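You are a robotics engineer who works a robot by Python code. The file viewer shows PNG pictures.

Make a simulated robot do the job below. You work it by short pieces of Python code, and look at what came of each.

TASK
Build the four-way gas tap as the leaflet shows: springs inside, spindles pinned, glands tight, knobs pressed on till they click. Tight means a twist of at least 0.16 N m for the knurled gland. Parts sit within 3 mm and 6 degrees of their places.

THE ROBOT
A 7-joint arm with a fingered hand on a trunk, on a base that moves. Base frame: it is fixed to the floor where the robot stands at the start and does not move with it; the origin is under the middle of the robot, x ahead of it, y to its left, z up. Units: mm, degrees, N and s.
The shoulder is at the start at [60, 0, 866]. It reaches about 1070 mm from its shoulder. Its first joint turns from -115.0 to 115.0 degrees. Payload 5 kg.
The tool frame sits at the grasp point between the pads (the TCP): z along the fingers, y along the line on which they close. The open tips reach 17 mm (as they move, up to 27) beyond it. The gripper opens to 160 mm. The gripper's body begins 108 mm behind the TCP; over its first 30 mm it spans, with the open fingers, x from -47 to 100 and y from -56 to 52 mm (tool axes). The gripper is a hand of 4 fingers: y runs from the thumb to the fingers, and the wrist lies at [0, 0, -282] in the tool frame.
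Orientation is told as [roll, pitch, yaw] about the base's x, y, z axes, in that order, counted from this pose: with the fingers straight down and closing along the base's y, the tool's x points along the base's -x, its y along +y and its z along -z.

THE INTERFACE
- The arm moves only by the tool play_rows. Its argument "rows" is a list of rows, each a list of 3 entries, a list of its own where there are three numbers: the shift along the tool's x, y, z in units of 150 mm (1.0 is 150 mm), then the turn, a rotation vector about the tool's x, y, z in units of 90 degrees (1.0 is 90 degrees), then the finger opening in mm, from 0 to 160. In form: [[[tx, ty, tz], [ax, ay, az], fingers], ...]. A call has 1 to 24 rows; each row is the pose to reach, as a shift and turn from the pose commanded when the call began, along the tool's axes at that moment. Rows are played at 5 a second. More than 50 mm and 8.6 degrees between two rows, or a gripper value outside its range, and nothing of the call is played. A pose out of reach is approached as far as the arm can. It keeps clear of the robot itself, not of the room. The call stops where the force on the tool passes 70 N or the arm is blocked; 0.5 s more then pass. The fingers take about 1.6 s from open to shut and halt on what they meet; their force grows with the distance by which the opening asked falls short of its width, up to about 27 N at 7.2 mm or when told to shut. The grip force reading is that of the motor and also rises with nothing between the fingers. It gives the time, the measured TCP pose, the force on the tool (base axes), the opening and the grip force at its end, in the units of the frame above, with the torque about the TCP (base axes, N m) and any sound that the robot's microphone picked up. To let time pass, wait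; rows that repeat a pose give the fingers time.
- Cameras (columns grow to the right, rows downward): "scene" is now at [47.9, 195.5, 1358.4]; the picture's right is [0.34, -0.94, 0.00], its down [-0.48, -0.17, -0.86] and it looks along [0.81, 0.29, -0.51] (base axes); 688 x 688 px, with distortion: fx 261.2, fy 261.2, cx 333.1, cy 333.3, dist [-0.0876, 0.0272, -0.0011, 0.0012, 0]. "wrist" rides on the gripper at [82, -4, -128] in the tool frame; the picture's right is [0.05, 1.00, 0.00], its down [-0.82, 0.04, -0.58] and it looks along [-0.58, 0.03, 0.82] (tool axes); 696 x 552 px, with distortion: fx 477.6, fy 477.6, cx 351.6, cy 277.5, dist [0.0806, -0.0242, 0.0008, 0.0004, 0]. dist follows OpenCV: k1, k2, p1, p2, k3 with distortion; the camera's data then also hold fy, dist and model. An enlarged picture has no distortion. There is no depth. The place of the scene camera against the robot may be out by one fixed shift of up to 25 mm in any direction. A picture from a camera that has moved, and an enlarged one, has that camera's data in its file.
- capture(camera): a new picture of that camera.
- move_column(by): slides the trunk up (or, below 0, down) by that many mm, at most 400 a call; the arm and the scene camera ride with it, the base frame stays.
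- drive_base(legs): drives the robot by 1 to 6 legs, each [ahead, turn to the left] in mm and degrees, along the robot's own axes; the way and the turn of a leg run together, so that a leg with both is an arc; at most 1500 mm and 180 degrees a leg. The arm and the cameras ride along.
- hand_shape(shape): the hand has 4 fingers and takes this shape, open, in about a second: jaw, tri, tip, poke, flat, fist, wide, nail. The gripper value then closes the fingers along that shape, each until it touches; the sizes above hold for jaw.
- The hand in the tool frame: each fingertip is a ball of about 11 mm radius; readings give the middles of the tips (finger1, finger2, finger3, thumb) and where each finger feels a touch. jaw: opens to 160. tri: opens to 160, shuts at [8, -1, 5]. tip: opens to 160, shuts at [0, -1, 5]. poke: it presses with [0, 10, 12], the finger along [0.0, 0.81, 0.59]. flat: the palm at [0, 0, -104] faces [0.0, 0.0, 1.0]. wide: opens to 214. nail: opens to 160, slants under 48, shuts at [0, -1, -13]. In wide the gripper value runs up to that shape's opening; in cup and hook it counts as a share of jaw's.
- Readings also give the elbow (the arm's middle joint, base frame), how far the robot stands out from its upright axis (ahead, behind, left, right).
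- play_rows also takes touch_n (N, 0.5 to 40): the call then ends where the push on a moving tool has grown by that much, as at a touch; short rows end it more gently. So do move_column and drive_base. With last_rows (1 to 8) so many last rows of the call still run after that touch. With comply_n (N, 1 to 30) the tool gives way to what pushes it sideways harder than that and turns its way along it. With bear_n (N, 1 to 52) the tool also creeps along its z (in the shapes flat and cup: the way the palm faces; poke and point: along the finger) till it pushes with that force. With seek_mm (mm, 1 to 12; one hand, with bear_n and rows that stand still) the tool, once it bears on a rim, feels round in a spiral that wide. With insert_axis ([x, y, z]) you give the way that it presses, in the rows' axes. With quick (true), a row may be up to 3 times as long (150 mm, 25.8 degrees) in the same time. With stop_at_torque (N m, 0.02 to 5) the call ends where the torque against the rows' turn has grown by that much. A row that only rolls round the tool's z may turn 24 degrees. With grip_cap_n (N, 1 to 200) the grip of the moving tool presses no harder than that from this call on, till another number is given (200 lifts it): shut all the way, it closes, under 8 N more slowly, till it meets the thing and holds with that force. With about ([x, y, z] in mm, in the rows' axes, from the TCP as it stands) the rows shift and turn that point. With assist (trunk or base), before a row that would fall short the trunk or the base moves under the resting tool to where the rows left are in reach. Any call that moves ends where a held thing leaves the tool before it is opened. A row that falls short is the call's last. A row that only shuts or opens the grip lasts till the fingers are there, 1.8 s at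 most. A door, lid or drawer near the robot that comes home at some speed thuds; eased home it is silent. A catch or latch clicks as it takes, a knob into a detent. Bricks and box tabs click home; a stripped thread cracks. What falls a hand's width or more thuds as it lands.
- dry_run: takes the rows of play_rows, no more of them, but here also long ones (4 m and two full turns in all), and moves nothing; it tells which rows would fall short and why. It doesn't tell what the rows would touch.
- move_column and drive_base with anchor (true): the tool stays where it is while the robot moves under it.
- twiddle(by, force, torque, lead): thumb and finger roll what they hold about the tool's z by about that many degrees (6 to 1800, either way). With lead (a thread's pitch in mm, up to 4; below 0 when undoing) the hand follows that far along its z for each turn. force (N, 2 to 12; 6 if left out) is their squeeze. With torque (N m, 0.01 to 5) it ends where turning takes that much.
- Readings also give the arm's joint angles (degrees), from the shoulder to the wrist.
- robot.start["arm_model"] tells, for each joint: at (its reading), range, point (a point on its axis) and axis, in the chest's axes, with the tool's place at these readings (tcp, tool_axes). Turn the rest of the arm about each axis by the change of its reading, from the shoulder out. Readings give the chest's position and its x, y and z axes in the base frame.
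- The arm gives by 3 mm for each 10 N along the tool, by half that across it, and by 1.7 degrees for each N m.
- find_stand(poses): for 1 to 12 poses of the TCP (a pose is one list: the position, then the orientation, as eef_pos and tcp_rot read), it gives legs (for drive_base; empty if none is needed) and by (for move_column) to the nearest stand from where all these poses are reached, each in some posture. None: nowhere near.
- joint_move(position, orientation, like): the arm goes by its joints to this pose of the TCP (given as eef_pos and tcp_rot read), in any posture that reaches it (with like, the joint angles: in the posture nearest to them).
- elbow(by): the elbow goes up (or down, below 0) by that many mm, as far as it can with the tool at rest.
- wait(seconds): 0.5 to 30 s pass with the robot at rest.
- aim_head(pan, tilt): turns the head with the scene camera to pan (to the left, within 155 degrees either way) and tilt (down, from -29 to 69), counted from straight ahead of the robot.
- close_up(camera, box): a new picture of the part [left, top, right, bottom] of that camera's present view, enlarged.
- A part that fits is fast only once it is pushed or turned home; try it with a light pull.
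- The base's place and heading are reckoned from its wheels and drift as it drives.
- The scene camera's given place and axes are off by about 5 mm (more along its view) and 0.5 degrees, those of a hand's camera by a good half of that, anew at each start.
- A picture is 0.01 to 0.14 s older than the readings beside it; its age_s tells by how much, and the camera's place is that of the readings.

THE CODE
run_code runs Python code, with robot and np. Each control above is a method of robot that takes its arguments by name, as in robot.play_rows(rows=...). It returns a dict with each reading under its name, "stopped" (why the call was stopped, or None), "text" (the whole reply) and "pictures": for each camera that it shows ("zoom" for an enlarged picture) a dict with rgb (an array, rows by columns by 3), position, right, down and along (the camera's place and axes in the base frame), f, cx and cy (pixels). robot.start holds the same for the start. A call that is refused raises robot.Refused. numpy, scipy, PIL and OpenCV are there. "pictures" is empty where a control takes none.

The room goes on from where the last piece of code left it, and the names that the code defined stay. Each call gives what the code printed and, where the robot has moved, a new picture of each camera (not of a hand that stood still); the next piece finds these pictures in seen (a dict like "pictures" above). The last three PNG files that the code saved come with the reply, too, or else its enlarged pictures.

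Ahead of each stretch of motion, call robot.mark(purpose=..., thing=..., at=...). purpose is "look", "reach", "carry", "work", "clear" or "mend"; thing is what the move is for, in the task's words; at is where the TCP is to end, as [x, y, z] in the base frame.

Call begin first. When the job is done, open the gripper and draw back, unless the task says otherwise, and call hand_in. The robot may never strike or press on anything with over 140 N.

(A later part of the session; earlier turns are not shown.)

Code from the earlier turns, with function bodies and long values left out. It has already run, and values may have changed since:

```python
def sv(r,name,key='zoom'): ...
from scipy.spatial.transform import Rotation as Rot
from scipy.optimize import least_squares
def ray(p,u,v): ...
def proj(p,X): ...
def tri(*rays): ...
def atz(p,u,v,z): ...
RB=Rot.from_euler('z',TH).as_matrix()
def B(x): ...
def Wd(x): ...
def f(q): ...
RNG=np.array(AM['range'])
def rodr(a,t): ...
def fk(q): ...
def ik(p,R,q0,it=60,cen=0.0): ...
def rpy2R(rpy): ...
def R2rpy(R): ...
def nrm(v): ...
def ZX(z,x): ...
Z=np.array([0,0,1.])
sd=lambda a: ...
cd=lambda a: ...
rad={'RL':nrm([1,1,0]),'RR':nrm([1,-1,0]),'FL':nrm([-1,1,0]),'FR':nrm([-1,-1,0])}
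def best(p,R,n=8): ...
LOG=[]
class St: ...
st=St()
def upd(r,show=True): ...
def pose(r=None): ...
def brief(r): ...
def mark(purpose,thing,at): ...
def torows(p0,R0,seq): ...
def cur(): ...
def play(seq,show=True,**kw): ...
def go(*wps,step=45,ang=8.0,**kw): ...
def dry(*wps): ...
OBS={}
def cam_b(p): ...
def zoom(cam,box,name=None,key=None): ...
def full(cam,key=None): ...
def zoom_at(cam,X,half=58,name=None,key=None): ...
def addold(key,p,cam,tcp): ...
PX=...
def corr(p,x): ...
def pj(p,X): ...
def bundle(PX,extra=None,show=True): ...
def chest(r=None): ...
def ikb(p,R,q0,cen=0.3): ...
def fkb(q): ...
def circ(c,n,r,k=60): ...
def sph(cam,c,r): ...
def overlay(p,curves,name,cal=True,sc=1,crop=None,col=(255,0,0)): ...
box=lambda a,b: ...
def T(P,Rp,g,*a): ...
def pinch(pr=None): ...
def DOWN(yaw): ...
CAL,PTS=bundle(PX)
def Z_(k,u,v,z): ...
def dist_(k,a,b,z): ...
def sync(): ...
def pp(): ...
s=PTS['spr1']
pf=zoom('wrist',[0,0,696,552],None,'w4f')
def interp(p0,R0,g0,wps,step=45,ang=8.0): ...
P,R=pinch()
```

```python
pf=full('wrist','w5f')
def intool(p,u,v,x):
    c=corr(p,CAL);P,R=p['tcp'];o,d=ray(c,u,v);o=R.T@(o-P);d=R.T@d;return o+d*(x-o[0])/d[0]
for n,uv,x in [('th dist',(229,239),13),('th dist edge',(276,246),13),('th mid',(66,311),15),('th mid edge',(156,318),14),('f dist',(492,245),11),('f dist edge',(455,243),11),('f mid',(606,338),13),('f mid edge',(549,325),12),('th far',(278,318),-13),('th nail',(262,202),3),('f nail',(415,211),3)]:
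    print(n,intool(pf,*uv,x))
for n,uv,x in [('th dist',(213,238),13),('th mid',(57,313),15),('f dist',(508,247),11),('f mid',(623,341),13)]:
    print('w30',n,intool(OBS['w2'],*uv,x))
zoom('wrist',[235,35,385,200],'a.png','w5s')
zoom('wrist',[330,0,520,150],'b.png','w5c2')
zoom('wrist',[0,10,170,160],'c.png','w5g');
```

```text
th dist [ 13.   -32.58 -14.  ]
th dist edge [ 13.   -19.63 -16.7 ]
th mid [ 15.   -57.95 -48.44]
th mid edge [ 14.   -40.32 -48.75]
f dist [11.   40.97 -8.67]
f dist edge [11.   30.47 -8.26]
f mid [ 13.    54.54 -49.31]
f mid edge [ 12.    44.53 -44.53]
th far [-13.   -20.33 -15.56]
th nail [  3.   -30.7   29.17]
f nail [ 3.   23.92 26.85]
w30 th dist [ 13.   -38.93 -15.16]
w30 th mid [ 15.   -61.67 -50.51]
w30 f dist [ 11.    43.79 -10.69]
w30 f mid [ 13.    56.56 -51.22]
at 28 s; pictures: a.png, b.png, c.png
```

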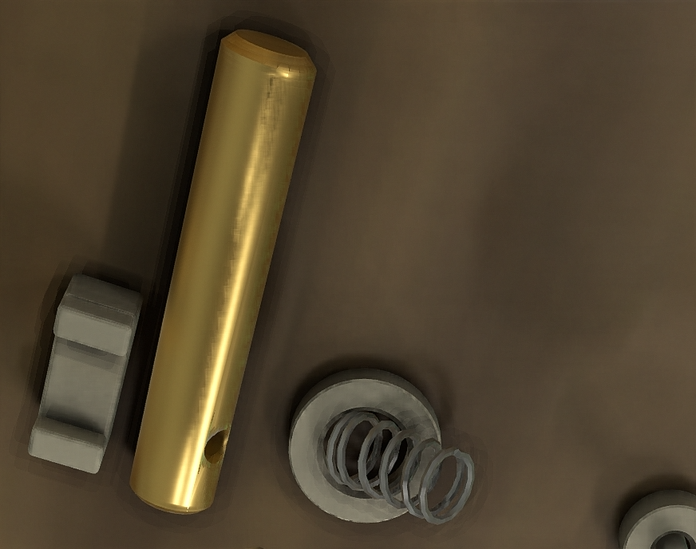

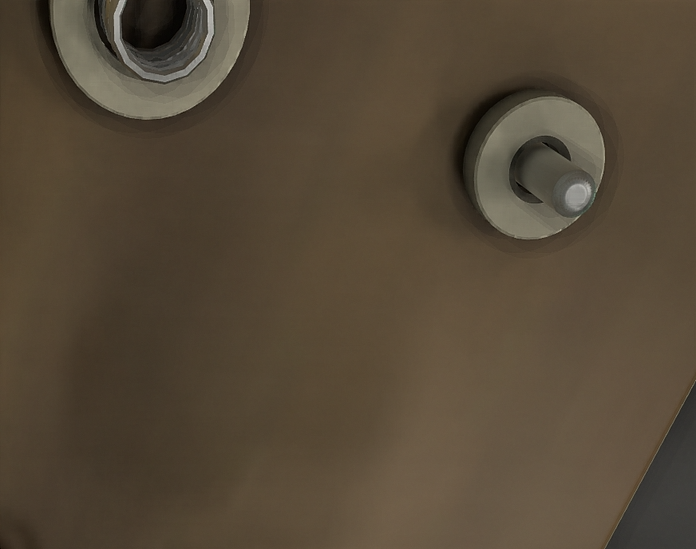

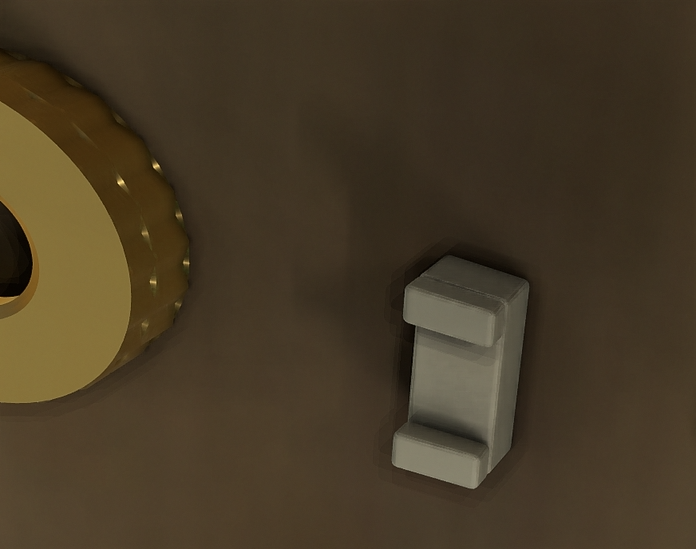

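```python
c1=Z_('w5s',363,450,790.3);s2=Z_('w5c2',540,168,791.8);print('cup1',c1,'sock2',s2,'sock1',Z_('w5',576,270,791.8),'pin2',Z_('w5c2',576,196,804.4))
print('cradles',[Z_('w5g',*a,802) for a in [(408,286),(500,302),(392,466),(478,489)]],[Z_('w5s',*a,802) for a in [(58,306),(131,323),(28,455),(97,474)]])
print('spring top tri',tri(ray(corr(OBS['w5s'],CAL),446,486),ray(corr(OBS['w4'],CAL),307,233)))
# fit leaning spring: top ring & bottom ring
c5=corr(OBS['w5s'],CAL);c4=corr(OBS['w4'],CAL)
for z in (800,801,802,803): print(z,atz(c5,446,486,z),atz(c4,307,233,z))
print('bottom',Z_('w5s',345,448,788))
print('fallen',Z_('w5s',271,48,791),Z_('w5s',171,497,791),dist_('w5s',(184,230),(277,250),791), 'hole',Z_('w5s',216,446,794))
print('knob',tri(ray(corr(OBS['w2tips'],CAL),380,347),ray(corr(OBS['s2body'],CAL),549,257),ray(corr(OBS['zw'],CAL),578,425)))
print('knob d',dist_('w2tips',(346,340),(415,340),803),'gland d',dist_('w2parts',(530,461),(597,461),800),'gl hole',dist_('w2parts',(552,461),(575,461),799))
print('board corners',Z_('w2',429,83,786),Z_('w2',111,60,786),Z_('w2',396,313,786),'table edge',Z_('w2',600,70,778),Z_('w2',200,45,778),Z_('w2',450,321,778))
```

```text
cup1 [982.43 246.06 790.3 ] sock2 [939.93 185.01 791.8 ] sock1 [942.16 246.75 791.8 ] pin2 [940.08 185.19 804.4 ]
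cradles [array([1055.81,  233.7 ,  802.  ]), array([1047.96,  232.75,  802.  ]), array([1056.48,  251.25,  802.  ]), array([1048.68,  251.26,  802.  ])] [array([1018.72,  235.01,  802.  ]), array([1011.11,  234.59,  802.  ]), array([1019.09,  252.46,  802.  ]), array([1011.45,  252.55,  802.  ])]
spring top tri (array([972.47, 243.58, 799.78]), [0.7090794808525185, 0.7090794808524761])
800 [973.2  243.65 800.  ] [971.82 243.3  800.  ]
801 [973.37 243.24 801.  ] [972.02 242.77 801.  ]
802 [973.54 242.83 802.  ] [972.23 242.24 802.  ]
803 [973.71 242.42 803.  ] [972.43 241.71 803.  ]
bottom [984.32 247.37 788.  ]
fallen [1003.4   206.11  791.  ] [1003.01  258.14  791.  ] 10.228444058663879 hole [999.35 248.96 794.  ]
knob (array([1134.46,  244.91,  801.98]), [0.3763419965878551, 0.29336660905273193, 0.3407805443627795])
knob d 33.45268698589532 gland d 28.72182886466251 gl hole 9.88277794024456
board corners [903.5 284.7 786. ] [903.16  14.96 786.  ] [1163.82  285.6   786.  ] table edge [888.68 430.92 778.  ] [887.57  88.01 778.  ] [1178.99  354.44  778.  ]
at 28 s; pictures: none, as the robot has not moved
```

```python
def seg(a,b,r0,r1=None,n=None,name=''):
    a=np.array(a,float);b=np.array(b,float);r1=r0 if r1 is None else r1
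    n=n or max(2,int(np.linalg.norm(b-a)/5)+1)
    return [(a+(b-a)*t,r0+(r1-r0)*t,name) for t in np.linspace(0,1,n)]
def hand_model(w):
    S=[];tt=np.array([0,-14-w/2,4]);ft=np.array([0,11+w/2,6.4])
    S+=[(tt,12.5,'thumbtip'),(ft,11,'fingertip'),(tt+[0,-7,8],5.5,'thumbnail'),(ft+[0,-2,9],3,'fingernail')]
    td=np.array([0,-23.5-w/2,-14]);tm=np.array([0,-53-.3*w,-49]);fd=np.array([0,31+.45*w,-9]);fm=np.array([0,51+.2*w,-49.5])
    S+=seg(tt+(td-tt)*.3,td,12.5,name='thumb')+seg(td+[5,0,0],td-[5,0,0],13,name='thumb')+seg(td,tm,13,name='thumb')+seg(tm+[5,0,0],tm-[5,0,0],17,name='thumb')+seg(tm,[0,-35,-108],15,name='thumb')
    S+=seg(ft+(fd-ft)*.3,fd,11,name='finger')+seg(fd+[4,0,0],fd-[4,0,0],11,name='finger')+seg(fd,fm,11,name='finger')+seg(fm+[4,0,0],fm-[4,0,0],13,name='finger')+seg(fm,[0,33,-108],12,name='finger')
    for x in (30,-30): S+=seg([x,33,-108],[x,123,-14],13.5,12,name='f1' if x>0 else 'f3')
    for z in (-122,-135,-148):
        for x,y in [(-27,32),(0,32),(27,32),(-26,10),(26,10),(-24,-10),(24,-10),(-15,-32),(15,-32),(0,-36),(0,0)]: S.append((np.array([x,y,z]),20,'palm'))
    S+=[(np.array([95,-4,-137]),22,'cam'),(np.array([65,-4,-135]),12,'cam'),(np.array([-55,-5,-150]),16,'box')]
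    S+=seg([0,0,-167],[0,0,-225],36,48,name='flange')+[(np.array([0,0,-272]),66,'wrist')]
    return np.array([s[0] for s in S],float),np.array([s[1] for s in S]),[s[2] for s in S]
def d_cyl(X,c,ax,r,h):   # c = base centre
    d=X-c;a=d@ax;rr=np.linalg.norm(d-np.outer(a,ax),axis=1)-r;aa=np.maximum(-a,a-h)
    return np.where((rr<0)&(aa<0),np.maximum(rr,aa),np.hypot(np.maximum(rr,0),np.maximum(aa,0)))
def d_box(X,c,Rb,hs):
    q=np.abs((X-c)@Rb)-hs;return np.linalg.norm(np.maximum(q,0),axis=1)+np.minimum(q.max(1),0)
ENV={}
def cyl(n,c,ax,r,h): ENV[n]=(d_cyl,np.array(c,float),nrm(ax),r,h)
def box(n,c,hs,Rb=np.eye(3)): ENV[n]=(d_box,np.array(c,float),Rb,np.array(hs,float))
box('wall',[1278,400,1000],[100,2000,1500]);box('table',[1033,480,763],[145,490,15]);box('green',[850,-410,755],[330,400,26])
box('leg',[910,15,400],[22,22,370])
def sheet(n,b,t,sgn):
    b=np.array(b);t=np.array(t);up=nrm(t-b);e=nrm(np.cross(Z,up));e=e*np.sign(e[1])*sgn
    box(n,(b+t)/2+e*212,[np.linalg.norm(t-b)/2,212,1.5],np.stack([up,e,np.cross(up,e)],1))
sheet('leaflet',[923,533.5,779],[1072,523,1044],1);sheet('mop',[966,-27,780],[1122,-28,1042],-1)
TW={k:PTS[k].copy() for k in('FL','FR','RL','RR')};HUB=np.mean(list(TW.values()),0)
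for k in TW:
    TW[k][2]=882.2;r_=rad[k];cyl('tow'+k,TW[k]-[0,0,40],Z,10,40);cyl('towb'+k,TW[k]-[0,0,58],Z,11.5,21);cyl('noz'+k,[*TW[k][:2],835.5],r_,5.5,50);cyl('nut'+k,[*TW[k][:2],835.5],r_,8,23);cyl('arm'+k,[*HUB[:2],835.5],r_,9,60)
cyl('hub',[*HUB[:2],780],Z,21,68);cyl('foot',[*HUB[:2],778],Z,45,12)
BO=np.array([982.2,246.0,0]);BA=-1.5
def bp(du,j,z): 
    return BO+Rot.from_euler('z',BA,degrees=True).apply([du,-62*j,z])
def setboard(skip=()):
    Rb=Rot.from_euler('z',BA,degrees=True).as_matrix()
    box('board',bp(62,1.53,782),[130,135,4],Rb)
    for j in range(4):
        cyl(f'pin{j}',bp(-40,j,786),Z,2,18.5);cyl(f'sock{j}',bp(-40,j,786),Z,6.4,5.8)
        cyl(f'spr{j}',bp(0,j,786),Z,4.5,16.5);cyl(f'cup{j}',bp(0,j,786),Z,9.25,4.3)
        cyl(f'spn{j}',bp(24.5,j,801.2),Rb[:,0],5,52)
        box(f'crA{j}',bp(33.3,j,793.5),[4,9,7.5],Rb);box(f'crB{j}',bp(71,j,793.5),[4,9,7.5],Rb)
        cyl(f'gl{j}',bp(112,j,786),Z,14.5,14);cyl(f'knob{j}',bp(160,j,786),Z,16.5,21)
    for k in GONE: ENV.pop(k,None)
GONE={'spn0','spr0'};setboard()
cyl('fallen',[1003.4,206,791],[-.01,1,0],5,52)
def clear(p,R,w,ign=(),top=4):
    C_,r_,nm=hand_model(w);X=p+C_@R.T;out=[]
    for k,e in ENV.items():
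        if k in ign: continue
        d=e[0](X,*e[1:])-r_;i=d.argmin();out.append((round(float(d[i]),1),k,nm[i]))
    return sorted(out)[:top]
def check(*wps,ign=(),top=4,start=None,q0=None,pr=True):
    p0,R0=start or cur();best={};q=np.array(q0 if q0 is not None else st.r['joint angles'],float);mq=999;emax=0
    for i,(p,R,g) in enumerate(interp(p0,R0,st.g,[w[:3] for w in wps],8,3)):
        for d,k,n in clear(p,R,g,ign,6):
            if k not in best or d<best[k][0]: best[k]=(d,k,n,i)
        if i%3==0:
            q,e=ikb(p,R,q,cen=0);emax=max(emax,e);mq=min(mq,np.min(np.minimum(q-RNG[:,0],RNG[:,1]-q)))
    if pr: print('clear',sorted(best.values())[:top],'of',i,'| q',q.round(),'margin',round(mq),'ikerr',round(emax,1))
    return q
ax1=nrm([-11.7,-4.1,12]);g1=np.array([976.2,244.6,799.4])
check(T([g1[0],g1[1],835],DOWN(19),18),T(g1,DOWN(19),18),top=6)
print(clear(*T(g1,DOWN(19),9)))
print('old',clear(*T([971.3+10.9,245+1,806],DOWN(-75),19)))
```

```text
clear [(-0.7, 'board', 'thumbnail', 36), (3.9, 'cup0', 'fingertip', 36), (6.0, 'fallen', 'fingertip', 36), (7.3, 'table', 'thumbnail', 36), (8.6, 'nozFR', 'thumb', 36), (11.9, 'spr1', 'finger', 36)] of 36 | q [ -1.  38.  -7.  99. -10.  48.  43.] margin 48 ikerr 0.0
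[(-0.4, 'board', 'thumbnail'), (0.6, 'cup0', 'fingertip'), (7.2, 'fallen', 'fingertip'), (7.6, 'table', 'thumbnail')]
old [(-4.3, 'crA0', 'thumbnail'), (-2.6, 'fallen', 'thumbtip'), (4.6, 'pin0', 'finger'), (5.9, 'board', 'thumbnail')]
at 28 s; pictures: none, as the robot has not moved
```

```python
mark('reach','spring',g1+[0,0,5])
sync()
go(T([g1[0],g1[1],832],DOWN(19),19),T([g1[0],g1[1],812],DOWN(19),19,12),ang=8.4)
pp()
p=zoom('wrist',[270,150,430,277],'a.png','w6')
print(tri(ray(corr(OBS['w5s'],CAL),446,486),ray(corr(OBS['w4'],CAL),307,233)))
overlay(p,[circ([972.6,243.3,800.5],ax1,4.4),circ([982.4,246,790.3],Z,9.25),g1],'b.png',sc=1.5)
```

```text
t=31.4 p=[976.01 244.24 817.5 ] z=[ 0.02 -0.07 -1.  ] x=[ 0.95  0.33 -0.  ] F=[-0.37 -1.14  0.4 ] M=[-0.02 -0.02  0.01] w=19.2 gf=0.0 stop=None
   | joints allow a turn about the tool's z of: [210.0, -250.0]
pinch [975.89 244.55 812.26] x [ 0.95  0.33 -0.  ] z [ 0.   -0.01 -1.  ] tips [0.1, 20.6, 6.6] [0.4, -23.6, 4.3]
(array([972.47, 243.58, 799.78]), [0.7090794808525185, 0.7090794808524761])
at 31 s; pictures: scene, wrist, a.png, b.png
```

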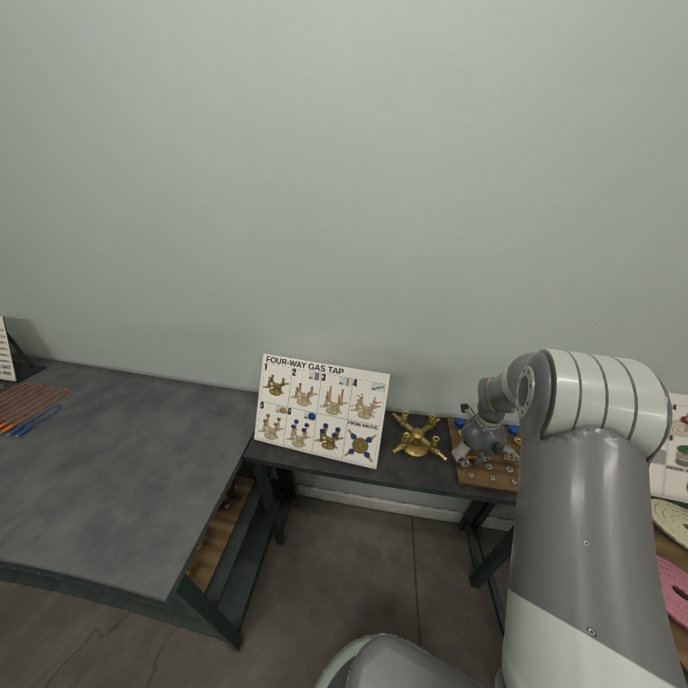

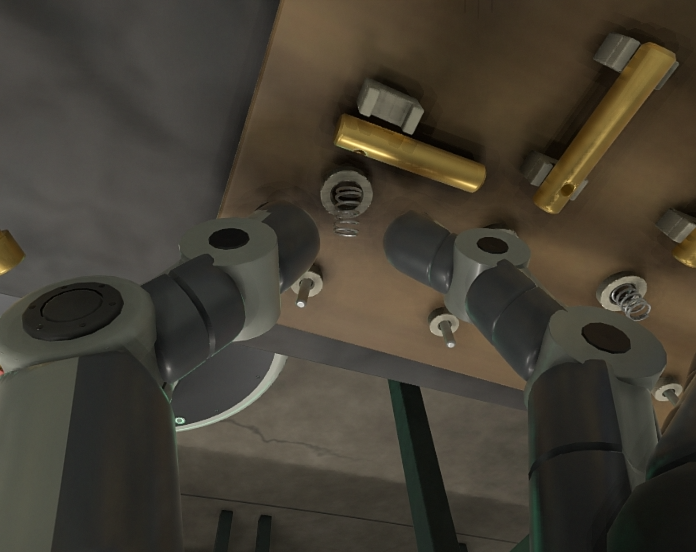

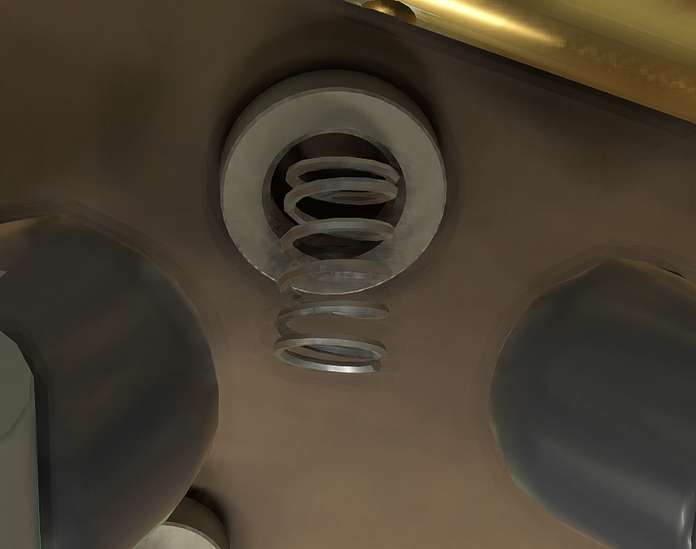

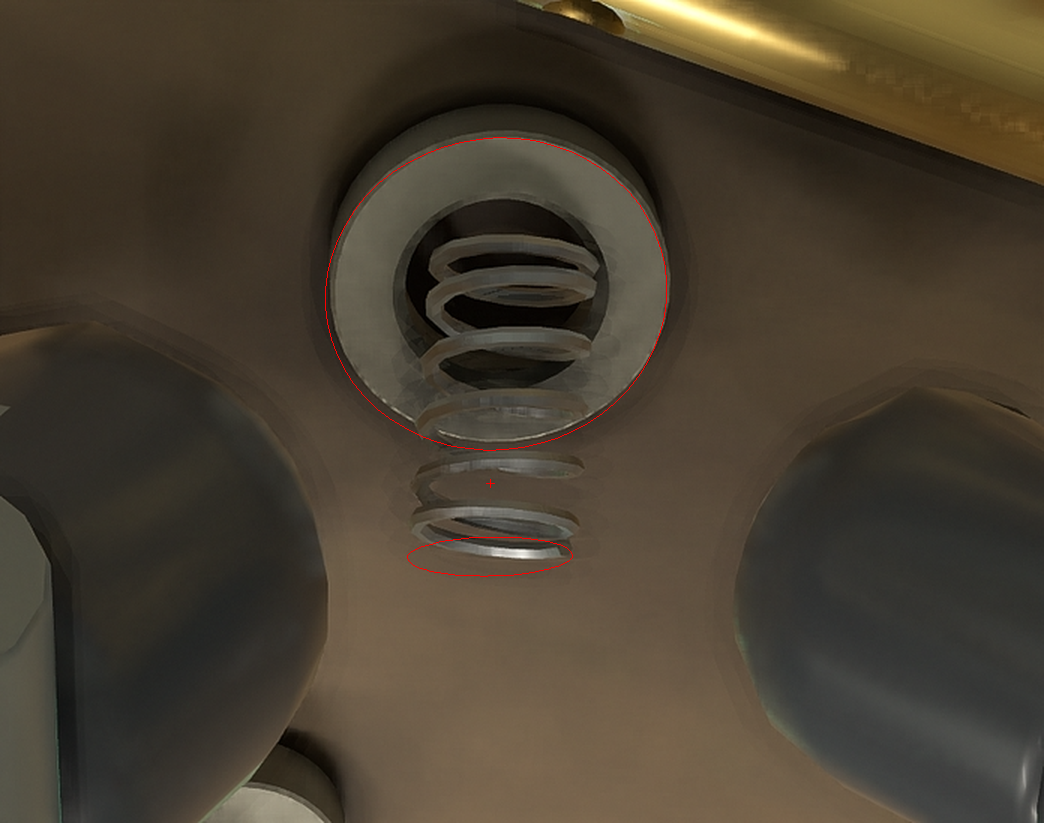

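```python
zoom('wrist',[320,70,500,213],'a.png','w6s')
zoom('wrist',[510,20,696,230],'b.png','w6c2')
zoom('wrist',[270,250,696,420],'c.png','w6p')
c6=corr(OBS['w6'],CAL)
top=tri(ray(c5,446,486),ray(c6,331,357));bot=tri(ray(c5,346,447),ray(c6,343,176));print(top,bot,np.linalg.norm(top[0]-bot[0]),nrm(top[0]-bot[0]))
print('cup',tri(ray(c5,363,450),ray(c6,333,192)))
```

```text
(array([973.47, 243.44, 800.15]), [0.27990680656975203, 0.2799068065696274]) (array([984.67, 246.  , 790.77]), [0.16202738094805175, 0.16202738094814217]) 14.826837854804944 [-0.75 -0.17  0.63]
cup (array([982.62, 246.08, 789.9 ]), [0.261632850908286, 0.26163285090841154])
at 31 s; pictures: a.png, b.png, c.png
```

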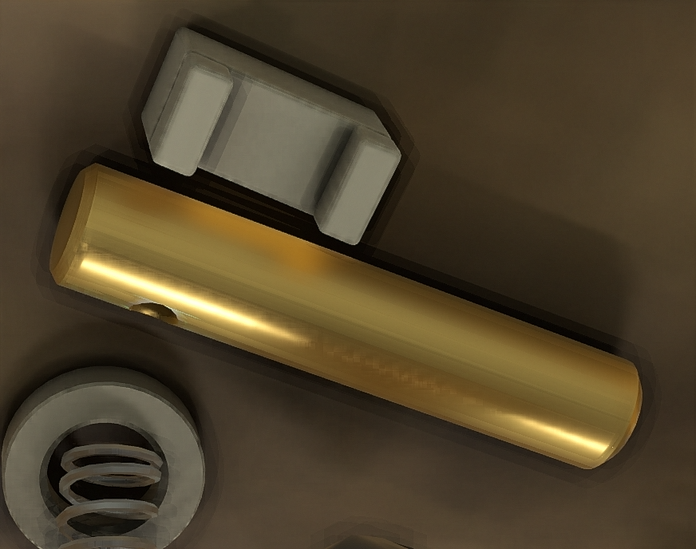

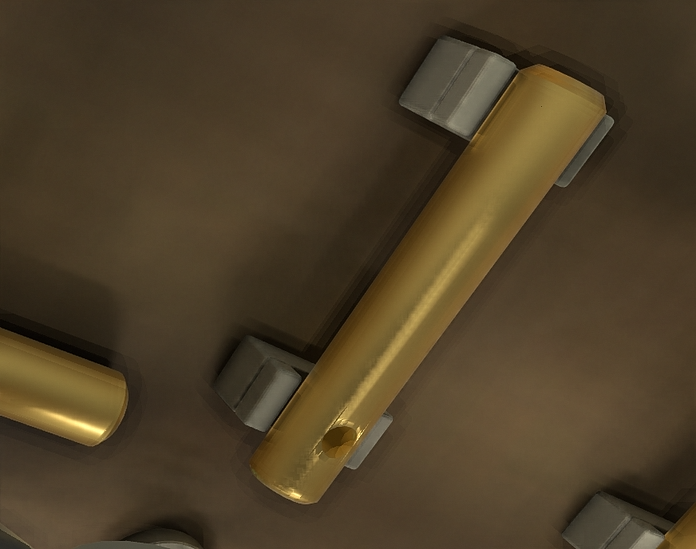

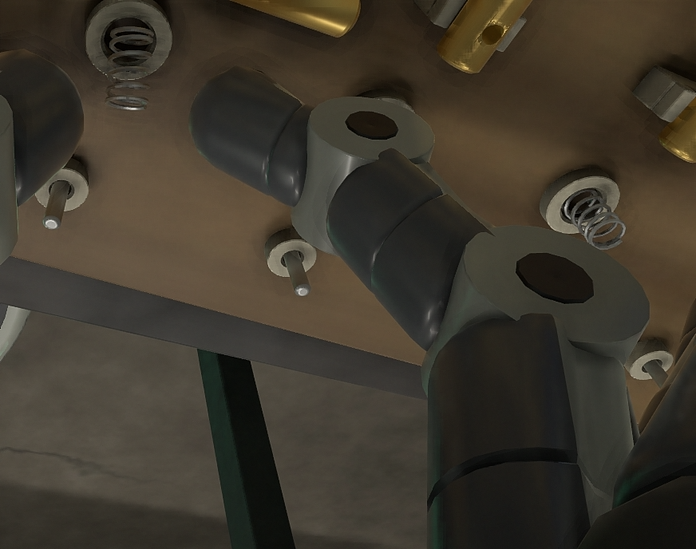

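```python
print('mid px',pj(c6,pinch()[0]), intool(OBS['w6'],218,395,0),intool(OBS['w6'],490,398,0))
g1=np.array([976.5,244.2,799.3])
sync()
go(T([g1[0],g1[1],803],DOWN(15),19,5))
pp();
go(T([g1[0],g1[1],796.5],DOWN(15),19,.8),touch_n=1.5)
pp()
p=zoom('wrist',[270,170,430,297],'a.png','w7')
```

```text
mid px [336.56 410.79] [ 0.   -9.6   6.86] [ 0.   10.9   7.85]
t=32.0 p=[976.96 244.88 811.2 ] z=[ 0.01 -0.06 -1.  ] x=[ 0.97  0.26 -0.  ] F=[-2.47  0.8   8.  ] M=[0.16 0.12 0.05] w=19.9 gf=0.1 stop=None
   | touch: [-, -, -, [0.2, -25.6, 18.9]]
   | joints allow a turn about the tool's z of: [210.0, -250.0]
pinch [976.85 245.25 805.97] x [ 0.97  0.26 -0.  ] z [-0.  0. -1.] tips [0.1, 20.6, 6.6] [1.3, -22.1, 4.1]
t=33.1 p=[974.71 244.45 810.9 ] z=[ 0.01 -0.05 -1.  ] x=[ 0.97  0.26 -0.  ] F=[0.28 0.54 2.1 ] M=[ 0.08  0.02 -0.03] w=18.8 gf=0.0 stop=stopped in row 3: the force on the tool changed by as much as was asked; the commanded pose now lies on the row's line, as far along as the tool got
   | touch: [-, -, -, [0.8, -26.3, 18.9]]
   | joints allow a turn about the tool's z of: [210.0, -250.0]
   | stopped in row 3: the force on the tool changed by as much as was asked; the commanded pose now lies on the row's line, as far along as the tool got
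pinch [974.6  244.85 805.67] x [ 0.97  0.26 -0.  ] z [-0.    0.01 -1.  ] tips [0.1, 20.6, 6.6] [0.1, -22.5, 3.8]
at 33 s; pictures: scene, wrist, a.png
```

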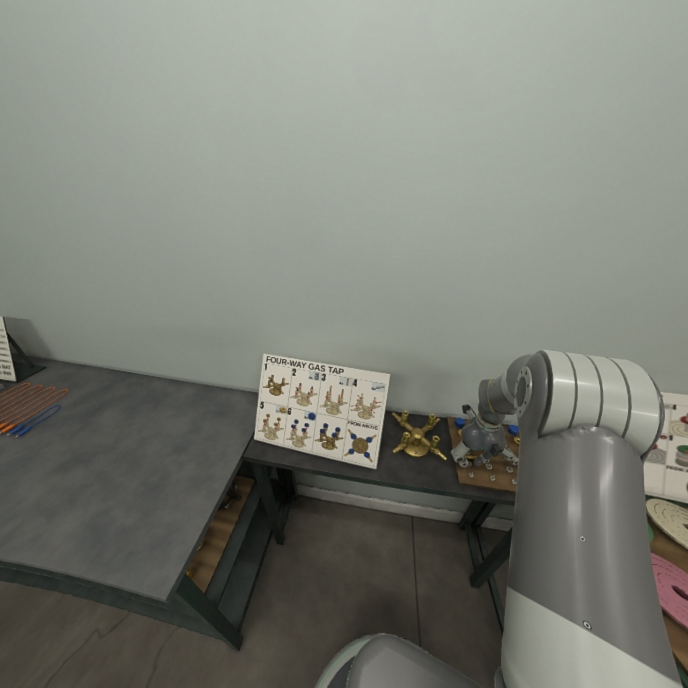

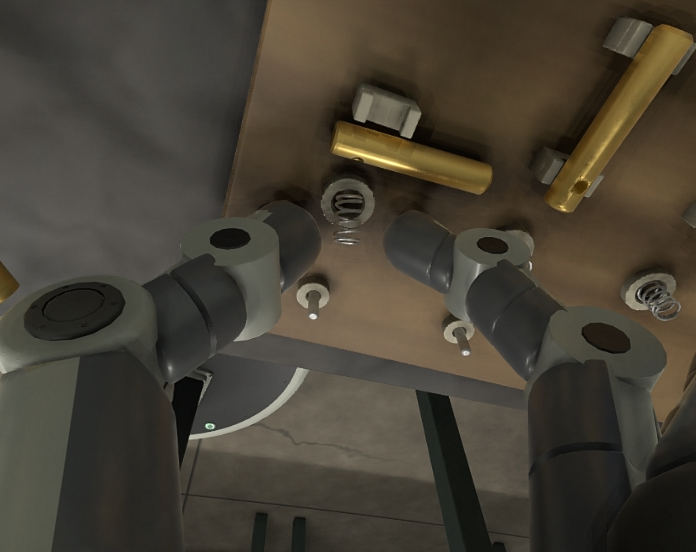

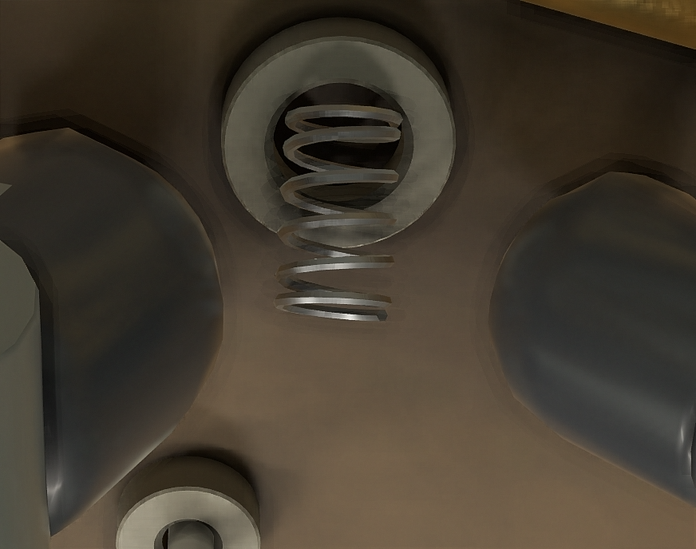

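```python
def fitcyl(obs,a0,b0,r=None,r0=5,cal=None):
    rays=[ray(corr(OBS[k],CAL if cal is None else cal),*uv) for k,l in obs.items() for uv in l]
    a0=np.array(a0,float);b0=np.array(b0,float);ax=nrm(b0-a0);e1=nrm(np.cross(ax,[.3,.5,.81]));e2=np.cross(ax,e1)
    def geo(q): return a0+q[0]*e1+q[1]*e2,b0+q[2]*e1+q[3]*e2
    def f(q):
        a,b=geo(q);x=nrm(b-a);rr=r or q[4]
        return np.r_[[abs((o-a)@nrm(np.cross(d,x)))-rr for o,d in rays],q[:4]*.003,(q[4]-r0)*.003]
    s=least_squares(f,[0,0,0,0,r0]);return (*geo(s.x),r or s.x[4],np.abs(s.fun).max())
print(fitcyl({'w5s':[(213,80),(140,440),(308,110),(219,470)],'w6s':[(120,171),(600,350),(100,301),(560,459)]},[1003.4,206,791],[1003,258,791]))
print('pin0',tri(ray(corr(OBS['w6p'],CAL),51,224),ray(corr(seen and cam_b(seen['wrist'])|{'cam':'wrist','tcp':pose()},CAL),313,316)))
p=OBS['w7'];P,R=p['tcp']
overlay(p,[lambda c:sph(c,P+R@np.array(p['tips'][1]),11),lambda c:sph(c,P+R@np.array(p['tips'][3]),12.5),P+R@np.array([.8,-26.3,18.9]),circ([982.6,246.1,789.9],Z,9.25),circ([973.47,243.44,800.15],[-.75,-.17,.63],4.4)],'b.png',sc=1.5)
p=zoom('scene',[425,385,540,500],'a.png','s7')
overlay(p,[(lambda c,t=t:sph(c,P+R@np.array(t),11)) for t in p['tips']]+[P+R@np.array([-55,-5,-150])],'a.png',sc=1.5)
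```

```text
(array([1003.36,  206.  ,  788.42]), array([1003.08,  258.  ,  788.63]), np.float64(5.091488025064169), np.float64(0.20093847568805767))
pin0 (array([886.16, 231.98, 731.99]), [0.62495582122273, 0.6249558212227355])
at 33 s; pictures: b.png, a.png
```

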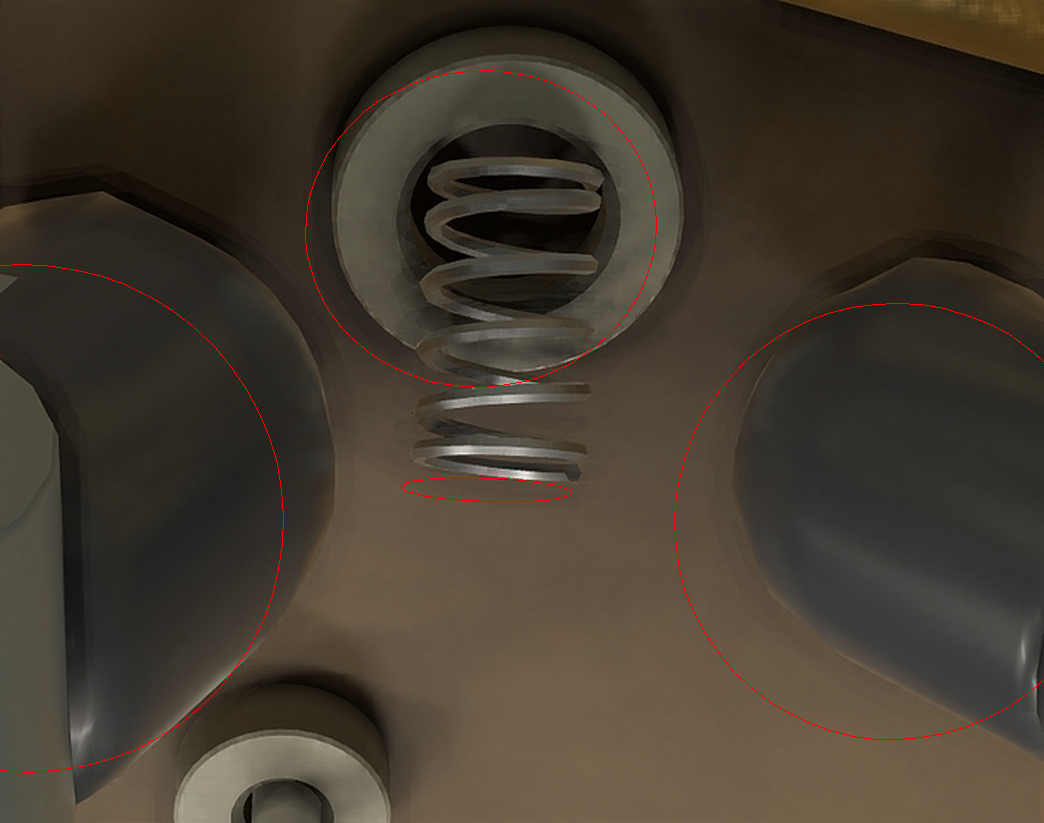

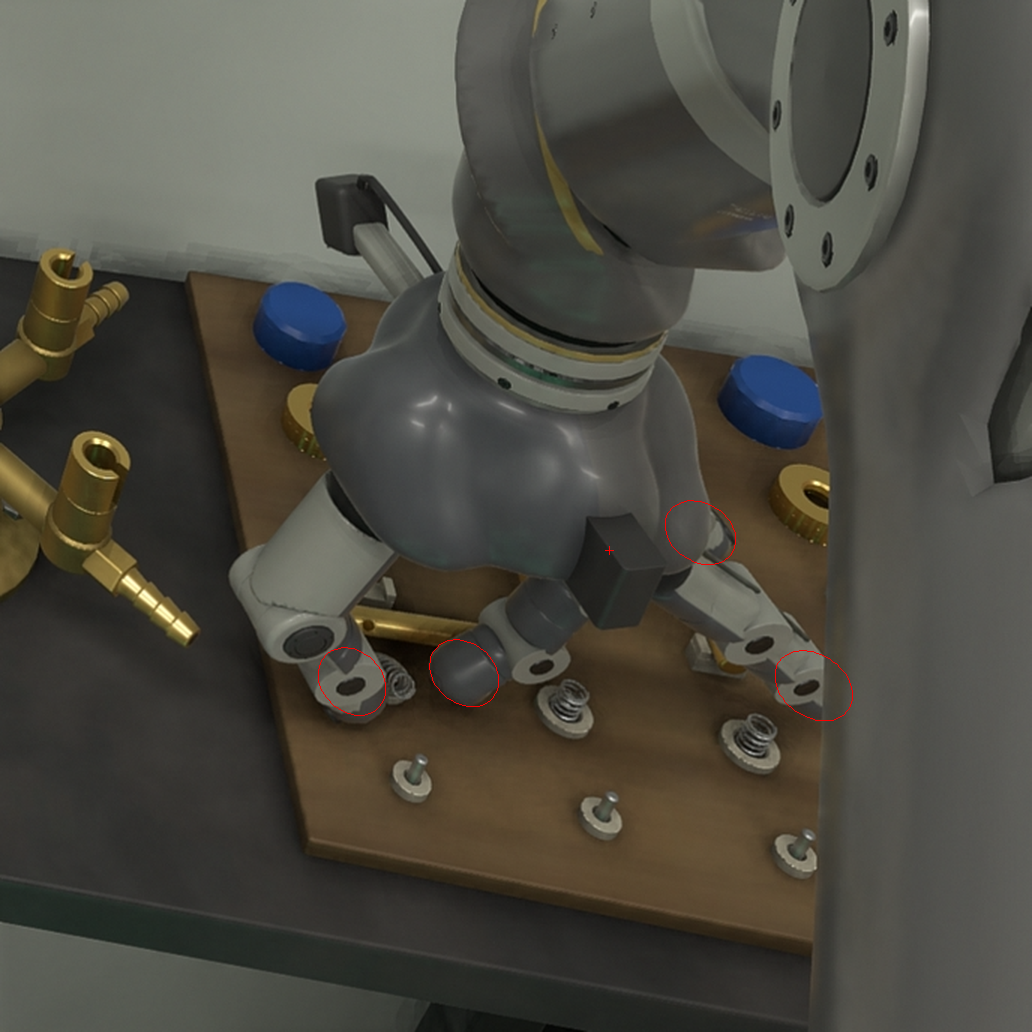

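```python
for k in ('zw','z6','w2tips','w3spr','w4','w5s','w6','w7'):
    p=OBS[k];P,R=p['tcp'];print(k,R.T@(p['position']-P),R.T@p['along']*100,R.T@p['right']*100,p['f'],p['cx'],p['cy'],p.get('tips'))
pf=full('wrist','w7f')
p=zoom('wrist',[200,150,500,388],None,'w7b');P,R=p['tcp']
overlay(p,[lambda c:sph(c,P+R@np.array(p['tips'][1]),11),lambda c:sph(c,P+R@np.array(p['tips'][3]),12.5),P+R@np.array([.8,-26.3,18.9])],'b.png',sc=1.5,cal=False)
p=OBS['w2tips'];P,R=p['tcp']
overlay(p,[lambda c:sph(c,P+R@np.array(p['tips'][1]),11),lambda c:sph(c,P+R@np.array(p['tips'][3]),12.5)],'a.png',sc=1.5,cal=False)
```

```text
zw [  82.22   -4.5  -127.16] [-57.85   2.94  81.51] [ 5.21 99.87  0.09] 1662.7 44.3 -145.8 None
z6 [  81.42   -4.4  -126.66] [-57.76   2.82  81.58] [ 5.18 99.87  0.22] 1893.6 -500.2 147.4 None
w2tips [  81.44   -5.78 -127.92] [-57.82   3.02  81.53] [ 5.12 99.87 -0.07] 1107.5 351.7 294.1 [[30.3, 123.7, -14.2], [-0.5, 25.2, 6.6], [-30.4, 123.1, -13.2], [-0.1, -27.9, 4.0]]
w3spr [  80.17   -5.61 -127.74] [-57.75   2.77  81.6 ] [ 5.04 99.88  0.19] 2872.8 399.3 940.9 [[29.1, 125.7, -14.3], [0.2, 23.1, 6.1], [-30.0, 124.0, -13.8], [-0.7, -25.0, 3.7]]
w4 [  82.14   -5.54 -128.72] [-57.41   3.23  81.81] [ 5.31 99.87 -0.22] 2071.1 354.8 443.0 [[30.5, 125.2, -15.1], [0.1, 20.6, 6.6], [-30.0, 124.5, -15.2], [-0.1, -24.1, 5.1]]
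w5s [  80.35   -4.05 -126.24] [-57.37   3.1   81.84] [ 5.07 99.87 -0.24] 1626.7 488.5 811.3 [[30.5, 125.2, -15.1], [0.1, 20.6, 6.6], [-30.0, 124.5, -15.2], [0.4, -23.6, 4.3]]
w6 [  80.53   -4.46 -126.56] [-57.76   2.95  81.58] [ 4.92 99.88 -0.12] 2075.0 354.9 551.1 [[30.5, 125.2, -15.1], [0.1, 20.6, 6.6], [-30.0, 124.5, -15.2], [0.4, -23.6, 4.3]]
w7 [  82.56   -2.58 -126.67] [-57.66   2.79  81.65] [ 5.02 99.88  0.12] 2072.4 354.9 464.6 [[30.5, 125.2, -15.1], [0.1, 20.6, 6.6], [-30.0, 124.5, -15.2], [0.1, -22.5, 3.8]]
at 33 s; pictures: b.png, a.png
```

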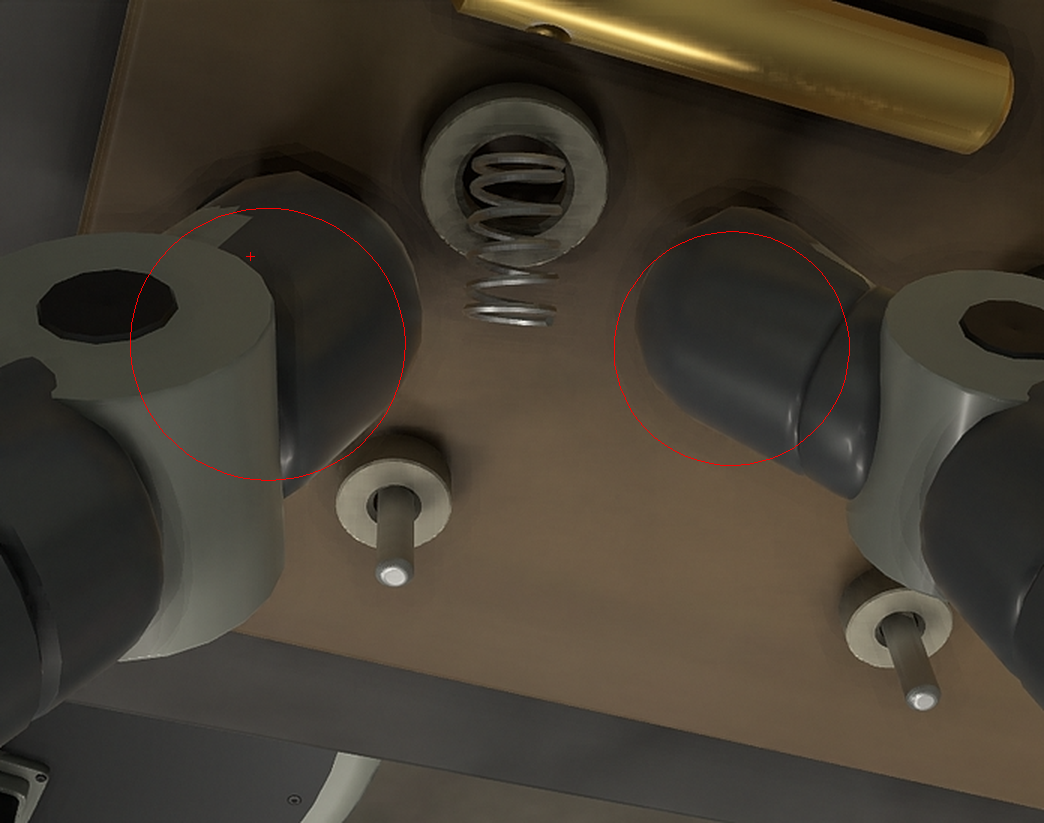

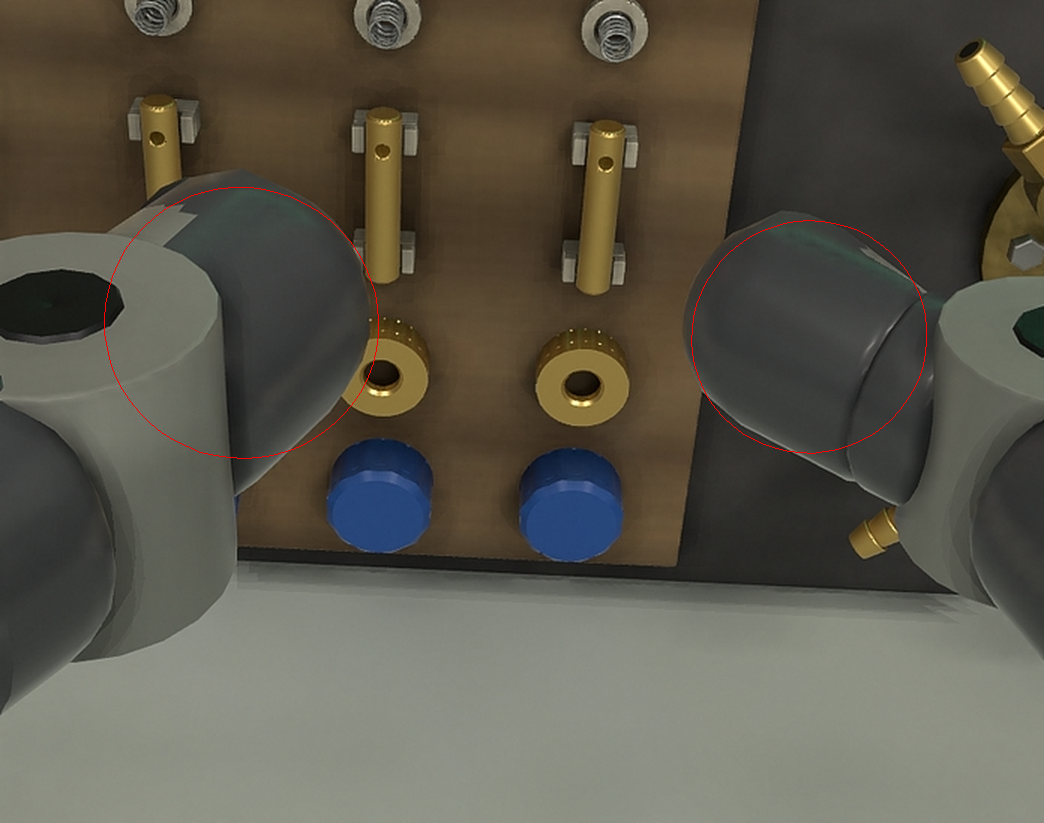

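```python
def camR(p):
    Rc=np.stack([p['right'],p['down'],p['along']],1);a,_,b=np.linalg.svd(Rc);return a@b
SAMP=[]
for k in ('zw','z6','w2tips','w3spr','w4','w5s','w6','w7'):
    p=OBS[k];P,R=p['tcp'];SAMP.append((R.T@(p['position']-P),R.T@camR(p)))
def tcmean():
    return np.mean([s[0] for s in SAMP],0),Rot.from_matrix([s[1] for s in SAMP]).mean().as_matrix()
TCp,TCR=tcmean();print(TCp,TCR)
def tcp_of(p):
    R=camR(p)@TCR.T;return p['position']-R@TCp,R
def rawpose(r=None):
    r=r or st.r
    return RB.T@np.array(r['eef_pos']),RB.T@rpy2R(r['tcp_rot'])
def pose(r=None): return st.pose
def upd(r,show=True):
    st.r=r;LOG.append({k:v for k,v in r.items() if k!='pictures'})
    p=cam_b(robot.capture(camera='wrist')['pictures']['wrist']);st.pose=tcp_of(p)
    P,R=rawpose(r);SAMP.append((R.T@(p['position']-P),R.T@camR(p)))
    if show: brief(r)
    return r
def brief(r):
    p,R=pinch()
    e='' if st.tgt is None else f" err={pose()[0]-st.tgt[0]}"
    print(f"t={r['clock']:.1f} pinch={p} z={R[:,2]} x={R[:,0]}{e} F={RB.T@np.array(r['force'])} w={r['grip_width']} gf={r['finger_force']}")
    known=('clock','eef_pos','tcp_rot','force:','moment','grip_width','finger_force','shape','fingertips','joint angles','elbow','trunk travel','robot x','stands out','chest','head pan','joints allow')
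    for l in r['text'].split('\n'):
        if l.strip() and not l.startswith(known): print('   |',l)
def play(seq,show=True,**kw):
    while seq:
        n=len(seq);k=n if n<=24 else int(np.ceil(n/np.ceil(n/24)))
        part,seq=seq[:k],seq[k:]
        p0,R0=cur();st.tgt=part[-1]
        r=robot.play_rows(rows=torows(p0,R0,part),**kw);upd(r,show and (not seq or bool(r['stopped'])))
        st.g=part[-1][2]
        if r['stopped'] or 'bear_n' in kw or 'comply_n' in kw: st.cmd=None
        else: st.cmd=(part[-1][0],part[-1][1])
        if r['stopped']: break
    return r
st.tgt=None
for k,p in OBS.items():
    if p['cam']=='wrist': p['tcp']=tcp_of(p)
st.pose=OBS['w7']['tcp'];print(pinch())
P,R=st.pose;ztouch=(P+R@np.array([.5,-26,18.9]))[2];print('touch z',ztouch)
PX['cupN']={'w5s':(363,450),'w6':(333,192)}
PX['sprN']={'w5s':(446,486),'w6':(331,357)}
PX['pinN']={'w5c2':(576,196),'w6p':(302,291)}
def ex(x,X):
    c=corr(OBS['w2tips'],x);P,R=c['tcp']
    return np.r_[(pj(c,P+R@np.array([0,-1.35,5.3]))-[345.7,213.7])/2,(X['cup1'][2]-3-ztouch)/.7,(X['cupN'][2]-X['cup1'][2])/.2]
CAL,PTS=bundle(PX,ex)
```

```text
[  81.35   -4.61 -127.21] [[ 0.05 -0.82 -0.58]
 [ 1.    0.04  0.03]
 [-0.   -0.58  0.82]]
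(array([976.25, 243.41, 805.21]), array([[ 0.97,  0.26, -0.  ],
       [ 0.26, -0.97,  0.01],
       [-0.  , -0.01, -1.  ]]))
touch z 790.1914162915942
cal [-0.27  0.34 -2.22  0.04  0.05  0.34  5.75  5.69  4.12  0.29 -0.06 -0.06  2.39  5.21  0.09] 
sig [0.78 0.49 1.05 0.11 0.13 0.2  3.   3.77 2.39 0.22 0.19 0.15 1.53 1.52 0.19] cost 20.673784003332372 277
spr1 [971.73 245.32 804.62] [0.39 0.45 0.94]
spr2 [971.57 183.28 804.78] [0.93 0.51 1.46]
spr3 [971.83 121.3  804.68] [1.06 0.59 1.56]
spr4 [971.4   59.36 805.26] [1.22 0.77 1.67]
pin1 [931.65 245.1  806.78] [0.41 0.43 0.93]
pin2 [932.18 183.31 806.01] [0.81 0.49 1.42]
pin3 [932.17 121.21 805.73] [0.93 0.58 1.5 ]
pin4 [931.47  59.26 806.58] [1.09 0.77 1.62]
gl1 [1083.58  245.32  802.42] [1.12 0.71 1.48]
FL [990.59 453.43 884.46] [1.1  0.91 1.35]
FR [990.58 365.33 884.23] [0.59 0.63 1.01]
RL [1077.49  453.39  884.97] [1.81 0.99 1.62]
RR [1078.3   365.39  884.66] [1.67 0.87 1.77]
nozFR [955.11 329.96 837.73] [0.5  0.55 0.97]
boltF [999.6  409.79 792.5 ] [1.04 0.8  1.34]
leafFoot [1116.38  521.27  782.28] [2.02 1.52 2.04]
hole1 [1005.18  245.21  808.28] [0.4  0.51 1.08]
cup1 [971.62 245.46 792.77] [0.37 0.36 0.63]
sock1 [931.45 245.32 794.14] [0.42 0.45 1.12]
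cupN [982.8  246.52 792.75] [0.3  0.31 0.63]
sprN [973.7  243.89 802.88] [0.31 0.31 0.65]
pinN [940.42 185.7  806.11] [0.54 0.56 0.9 ]
at 33 s; pictures: none, as the robot has not moved
```

```python
top=Z_('w7',333,306,802.9);cup=Z_('w7',338,140,792.8);print(top,cup)
PR=Rot.from_euler('x',2,degrees=True).as_matrix()
g1=top+[2.85,.65,0];g1[2]=805.0
sync()
go(T(g1+[0,0,.3],DOWN(15),19))
go(T(g1,DOWN(15),0),grip_cap_n=4)
pp()
zoom('wrist',[270,170,430,297],'a.png','w8');
```

```text
[975.41 243.97 802.9 ] [984.27 245.84 792.8 ]
t=33.6 pinch=[978.41 244.52 805.44] z=[ 0.   -0.01 -1.  ] x=[ 0.97  0.25 -0.  ] err=[ 0.14 -0.06  0.14] F=[-2.37  0.14  3.  ] w=18.9 gf=0.1
   | touch: [-, -, -, [1.9, -25.0, 18.8]]
t=34.9 pinch=[977.99 243.59 804.25] z=[ 0.   -0.01 -1.  ] x=[0.97 0.25 0.  ] err=[-0.28 -0.99 -0.74] F=[-0.61  1.35  2.1 ] w=4.2 gf=3.8
   | touch: [-, [-1.3, 2.6, 8.3], -, [-0.5, -7.8, 10.6]]
pinch [977.99 243.59 804.25] x [0.97 0.25 0.  ] z [ 0.   -0.01 -1.  ] tips [0.7, 11.1, 6.3] [0.4, -14.9, 3.3]
at 35 s; pictures: scene, wrist, a.png
```

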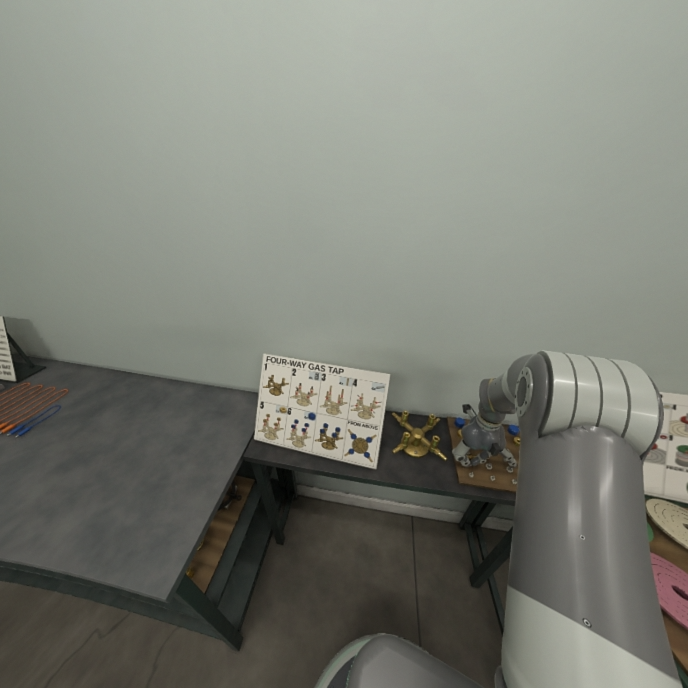

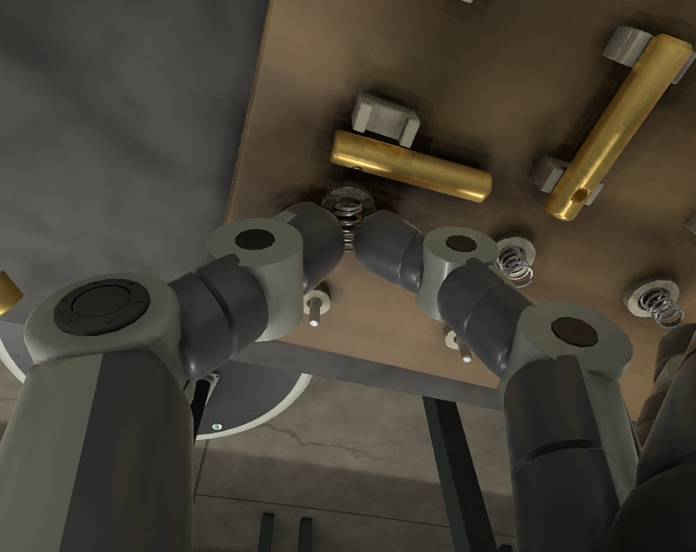

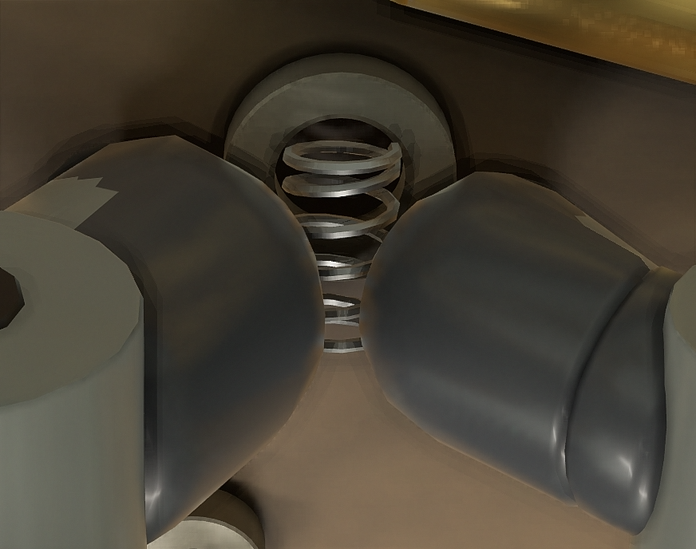

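```python
mark('carry','spring',TW['FR']+[0,0,14])
P,R=pinch(cur())
go(T(P+[-2,-.5,4],R,0,1.5),T(P+[-3,-1,22],R,0,6))
pp()
zoom('wrist',[270,170,430,297],'a.png','w9');
```

```text
t=36.6 pinch=[974.35 244.68 827.34] z=[ 0.   -0.01 -1.  ] x=[ 0.97  0.25 -0.  ] err=[-0.92  1.1   0.34] F=[-0.76 -0.07 -0.6 ] w=4.2 gf=3.8
   | touch: [-, [-0.8, 2.5, 8.6], -, [-1.1, -5.9, 7.7]]
pinch [974.35 244.68 827.34] x [ 0.97  0.25 -0.  ] z [ 0.   -0.01 -1.  ] tips [0.7, 11.1, 6.3] [0.4, -14.9, 3.3]
at 37 s; pictures: scene, wrist, a.png
```

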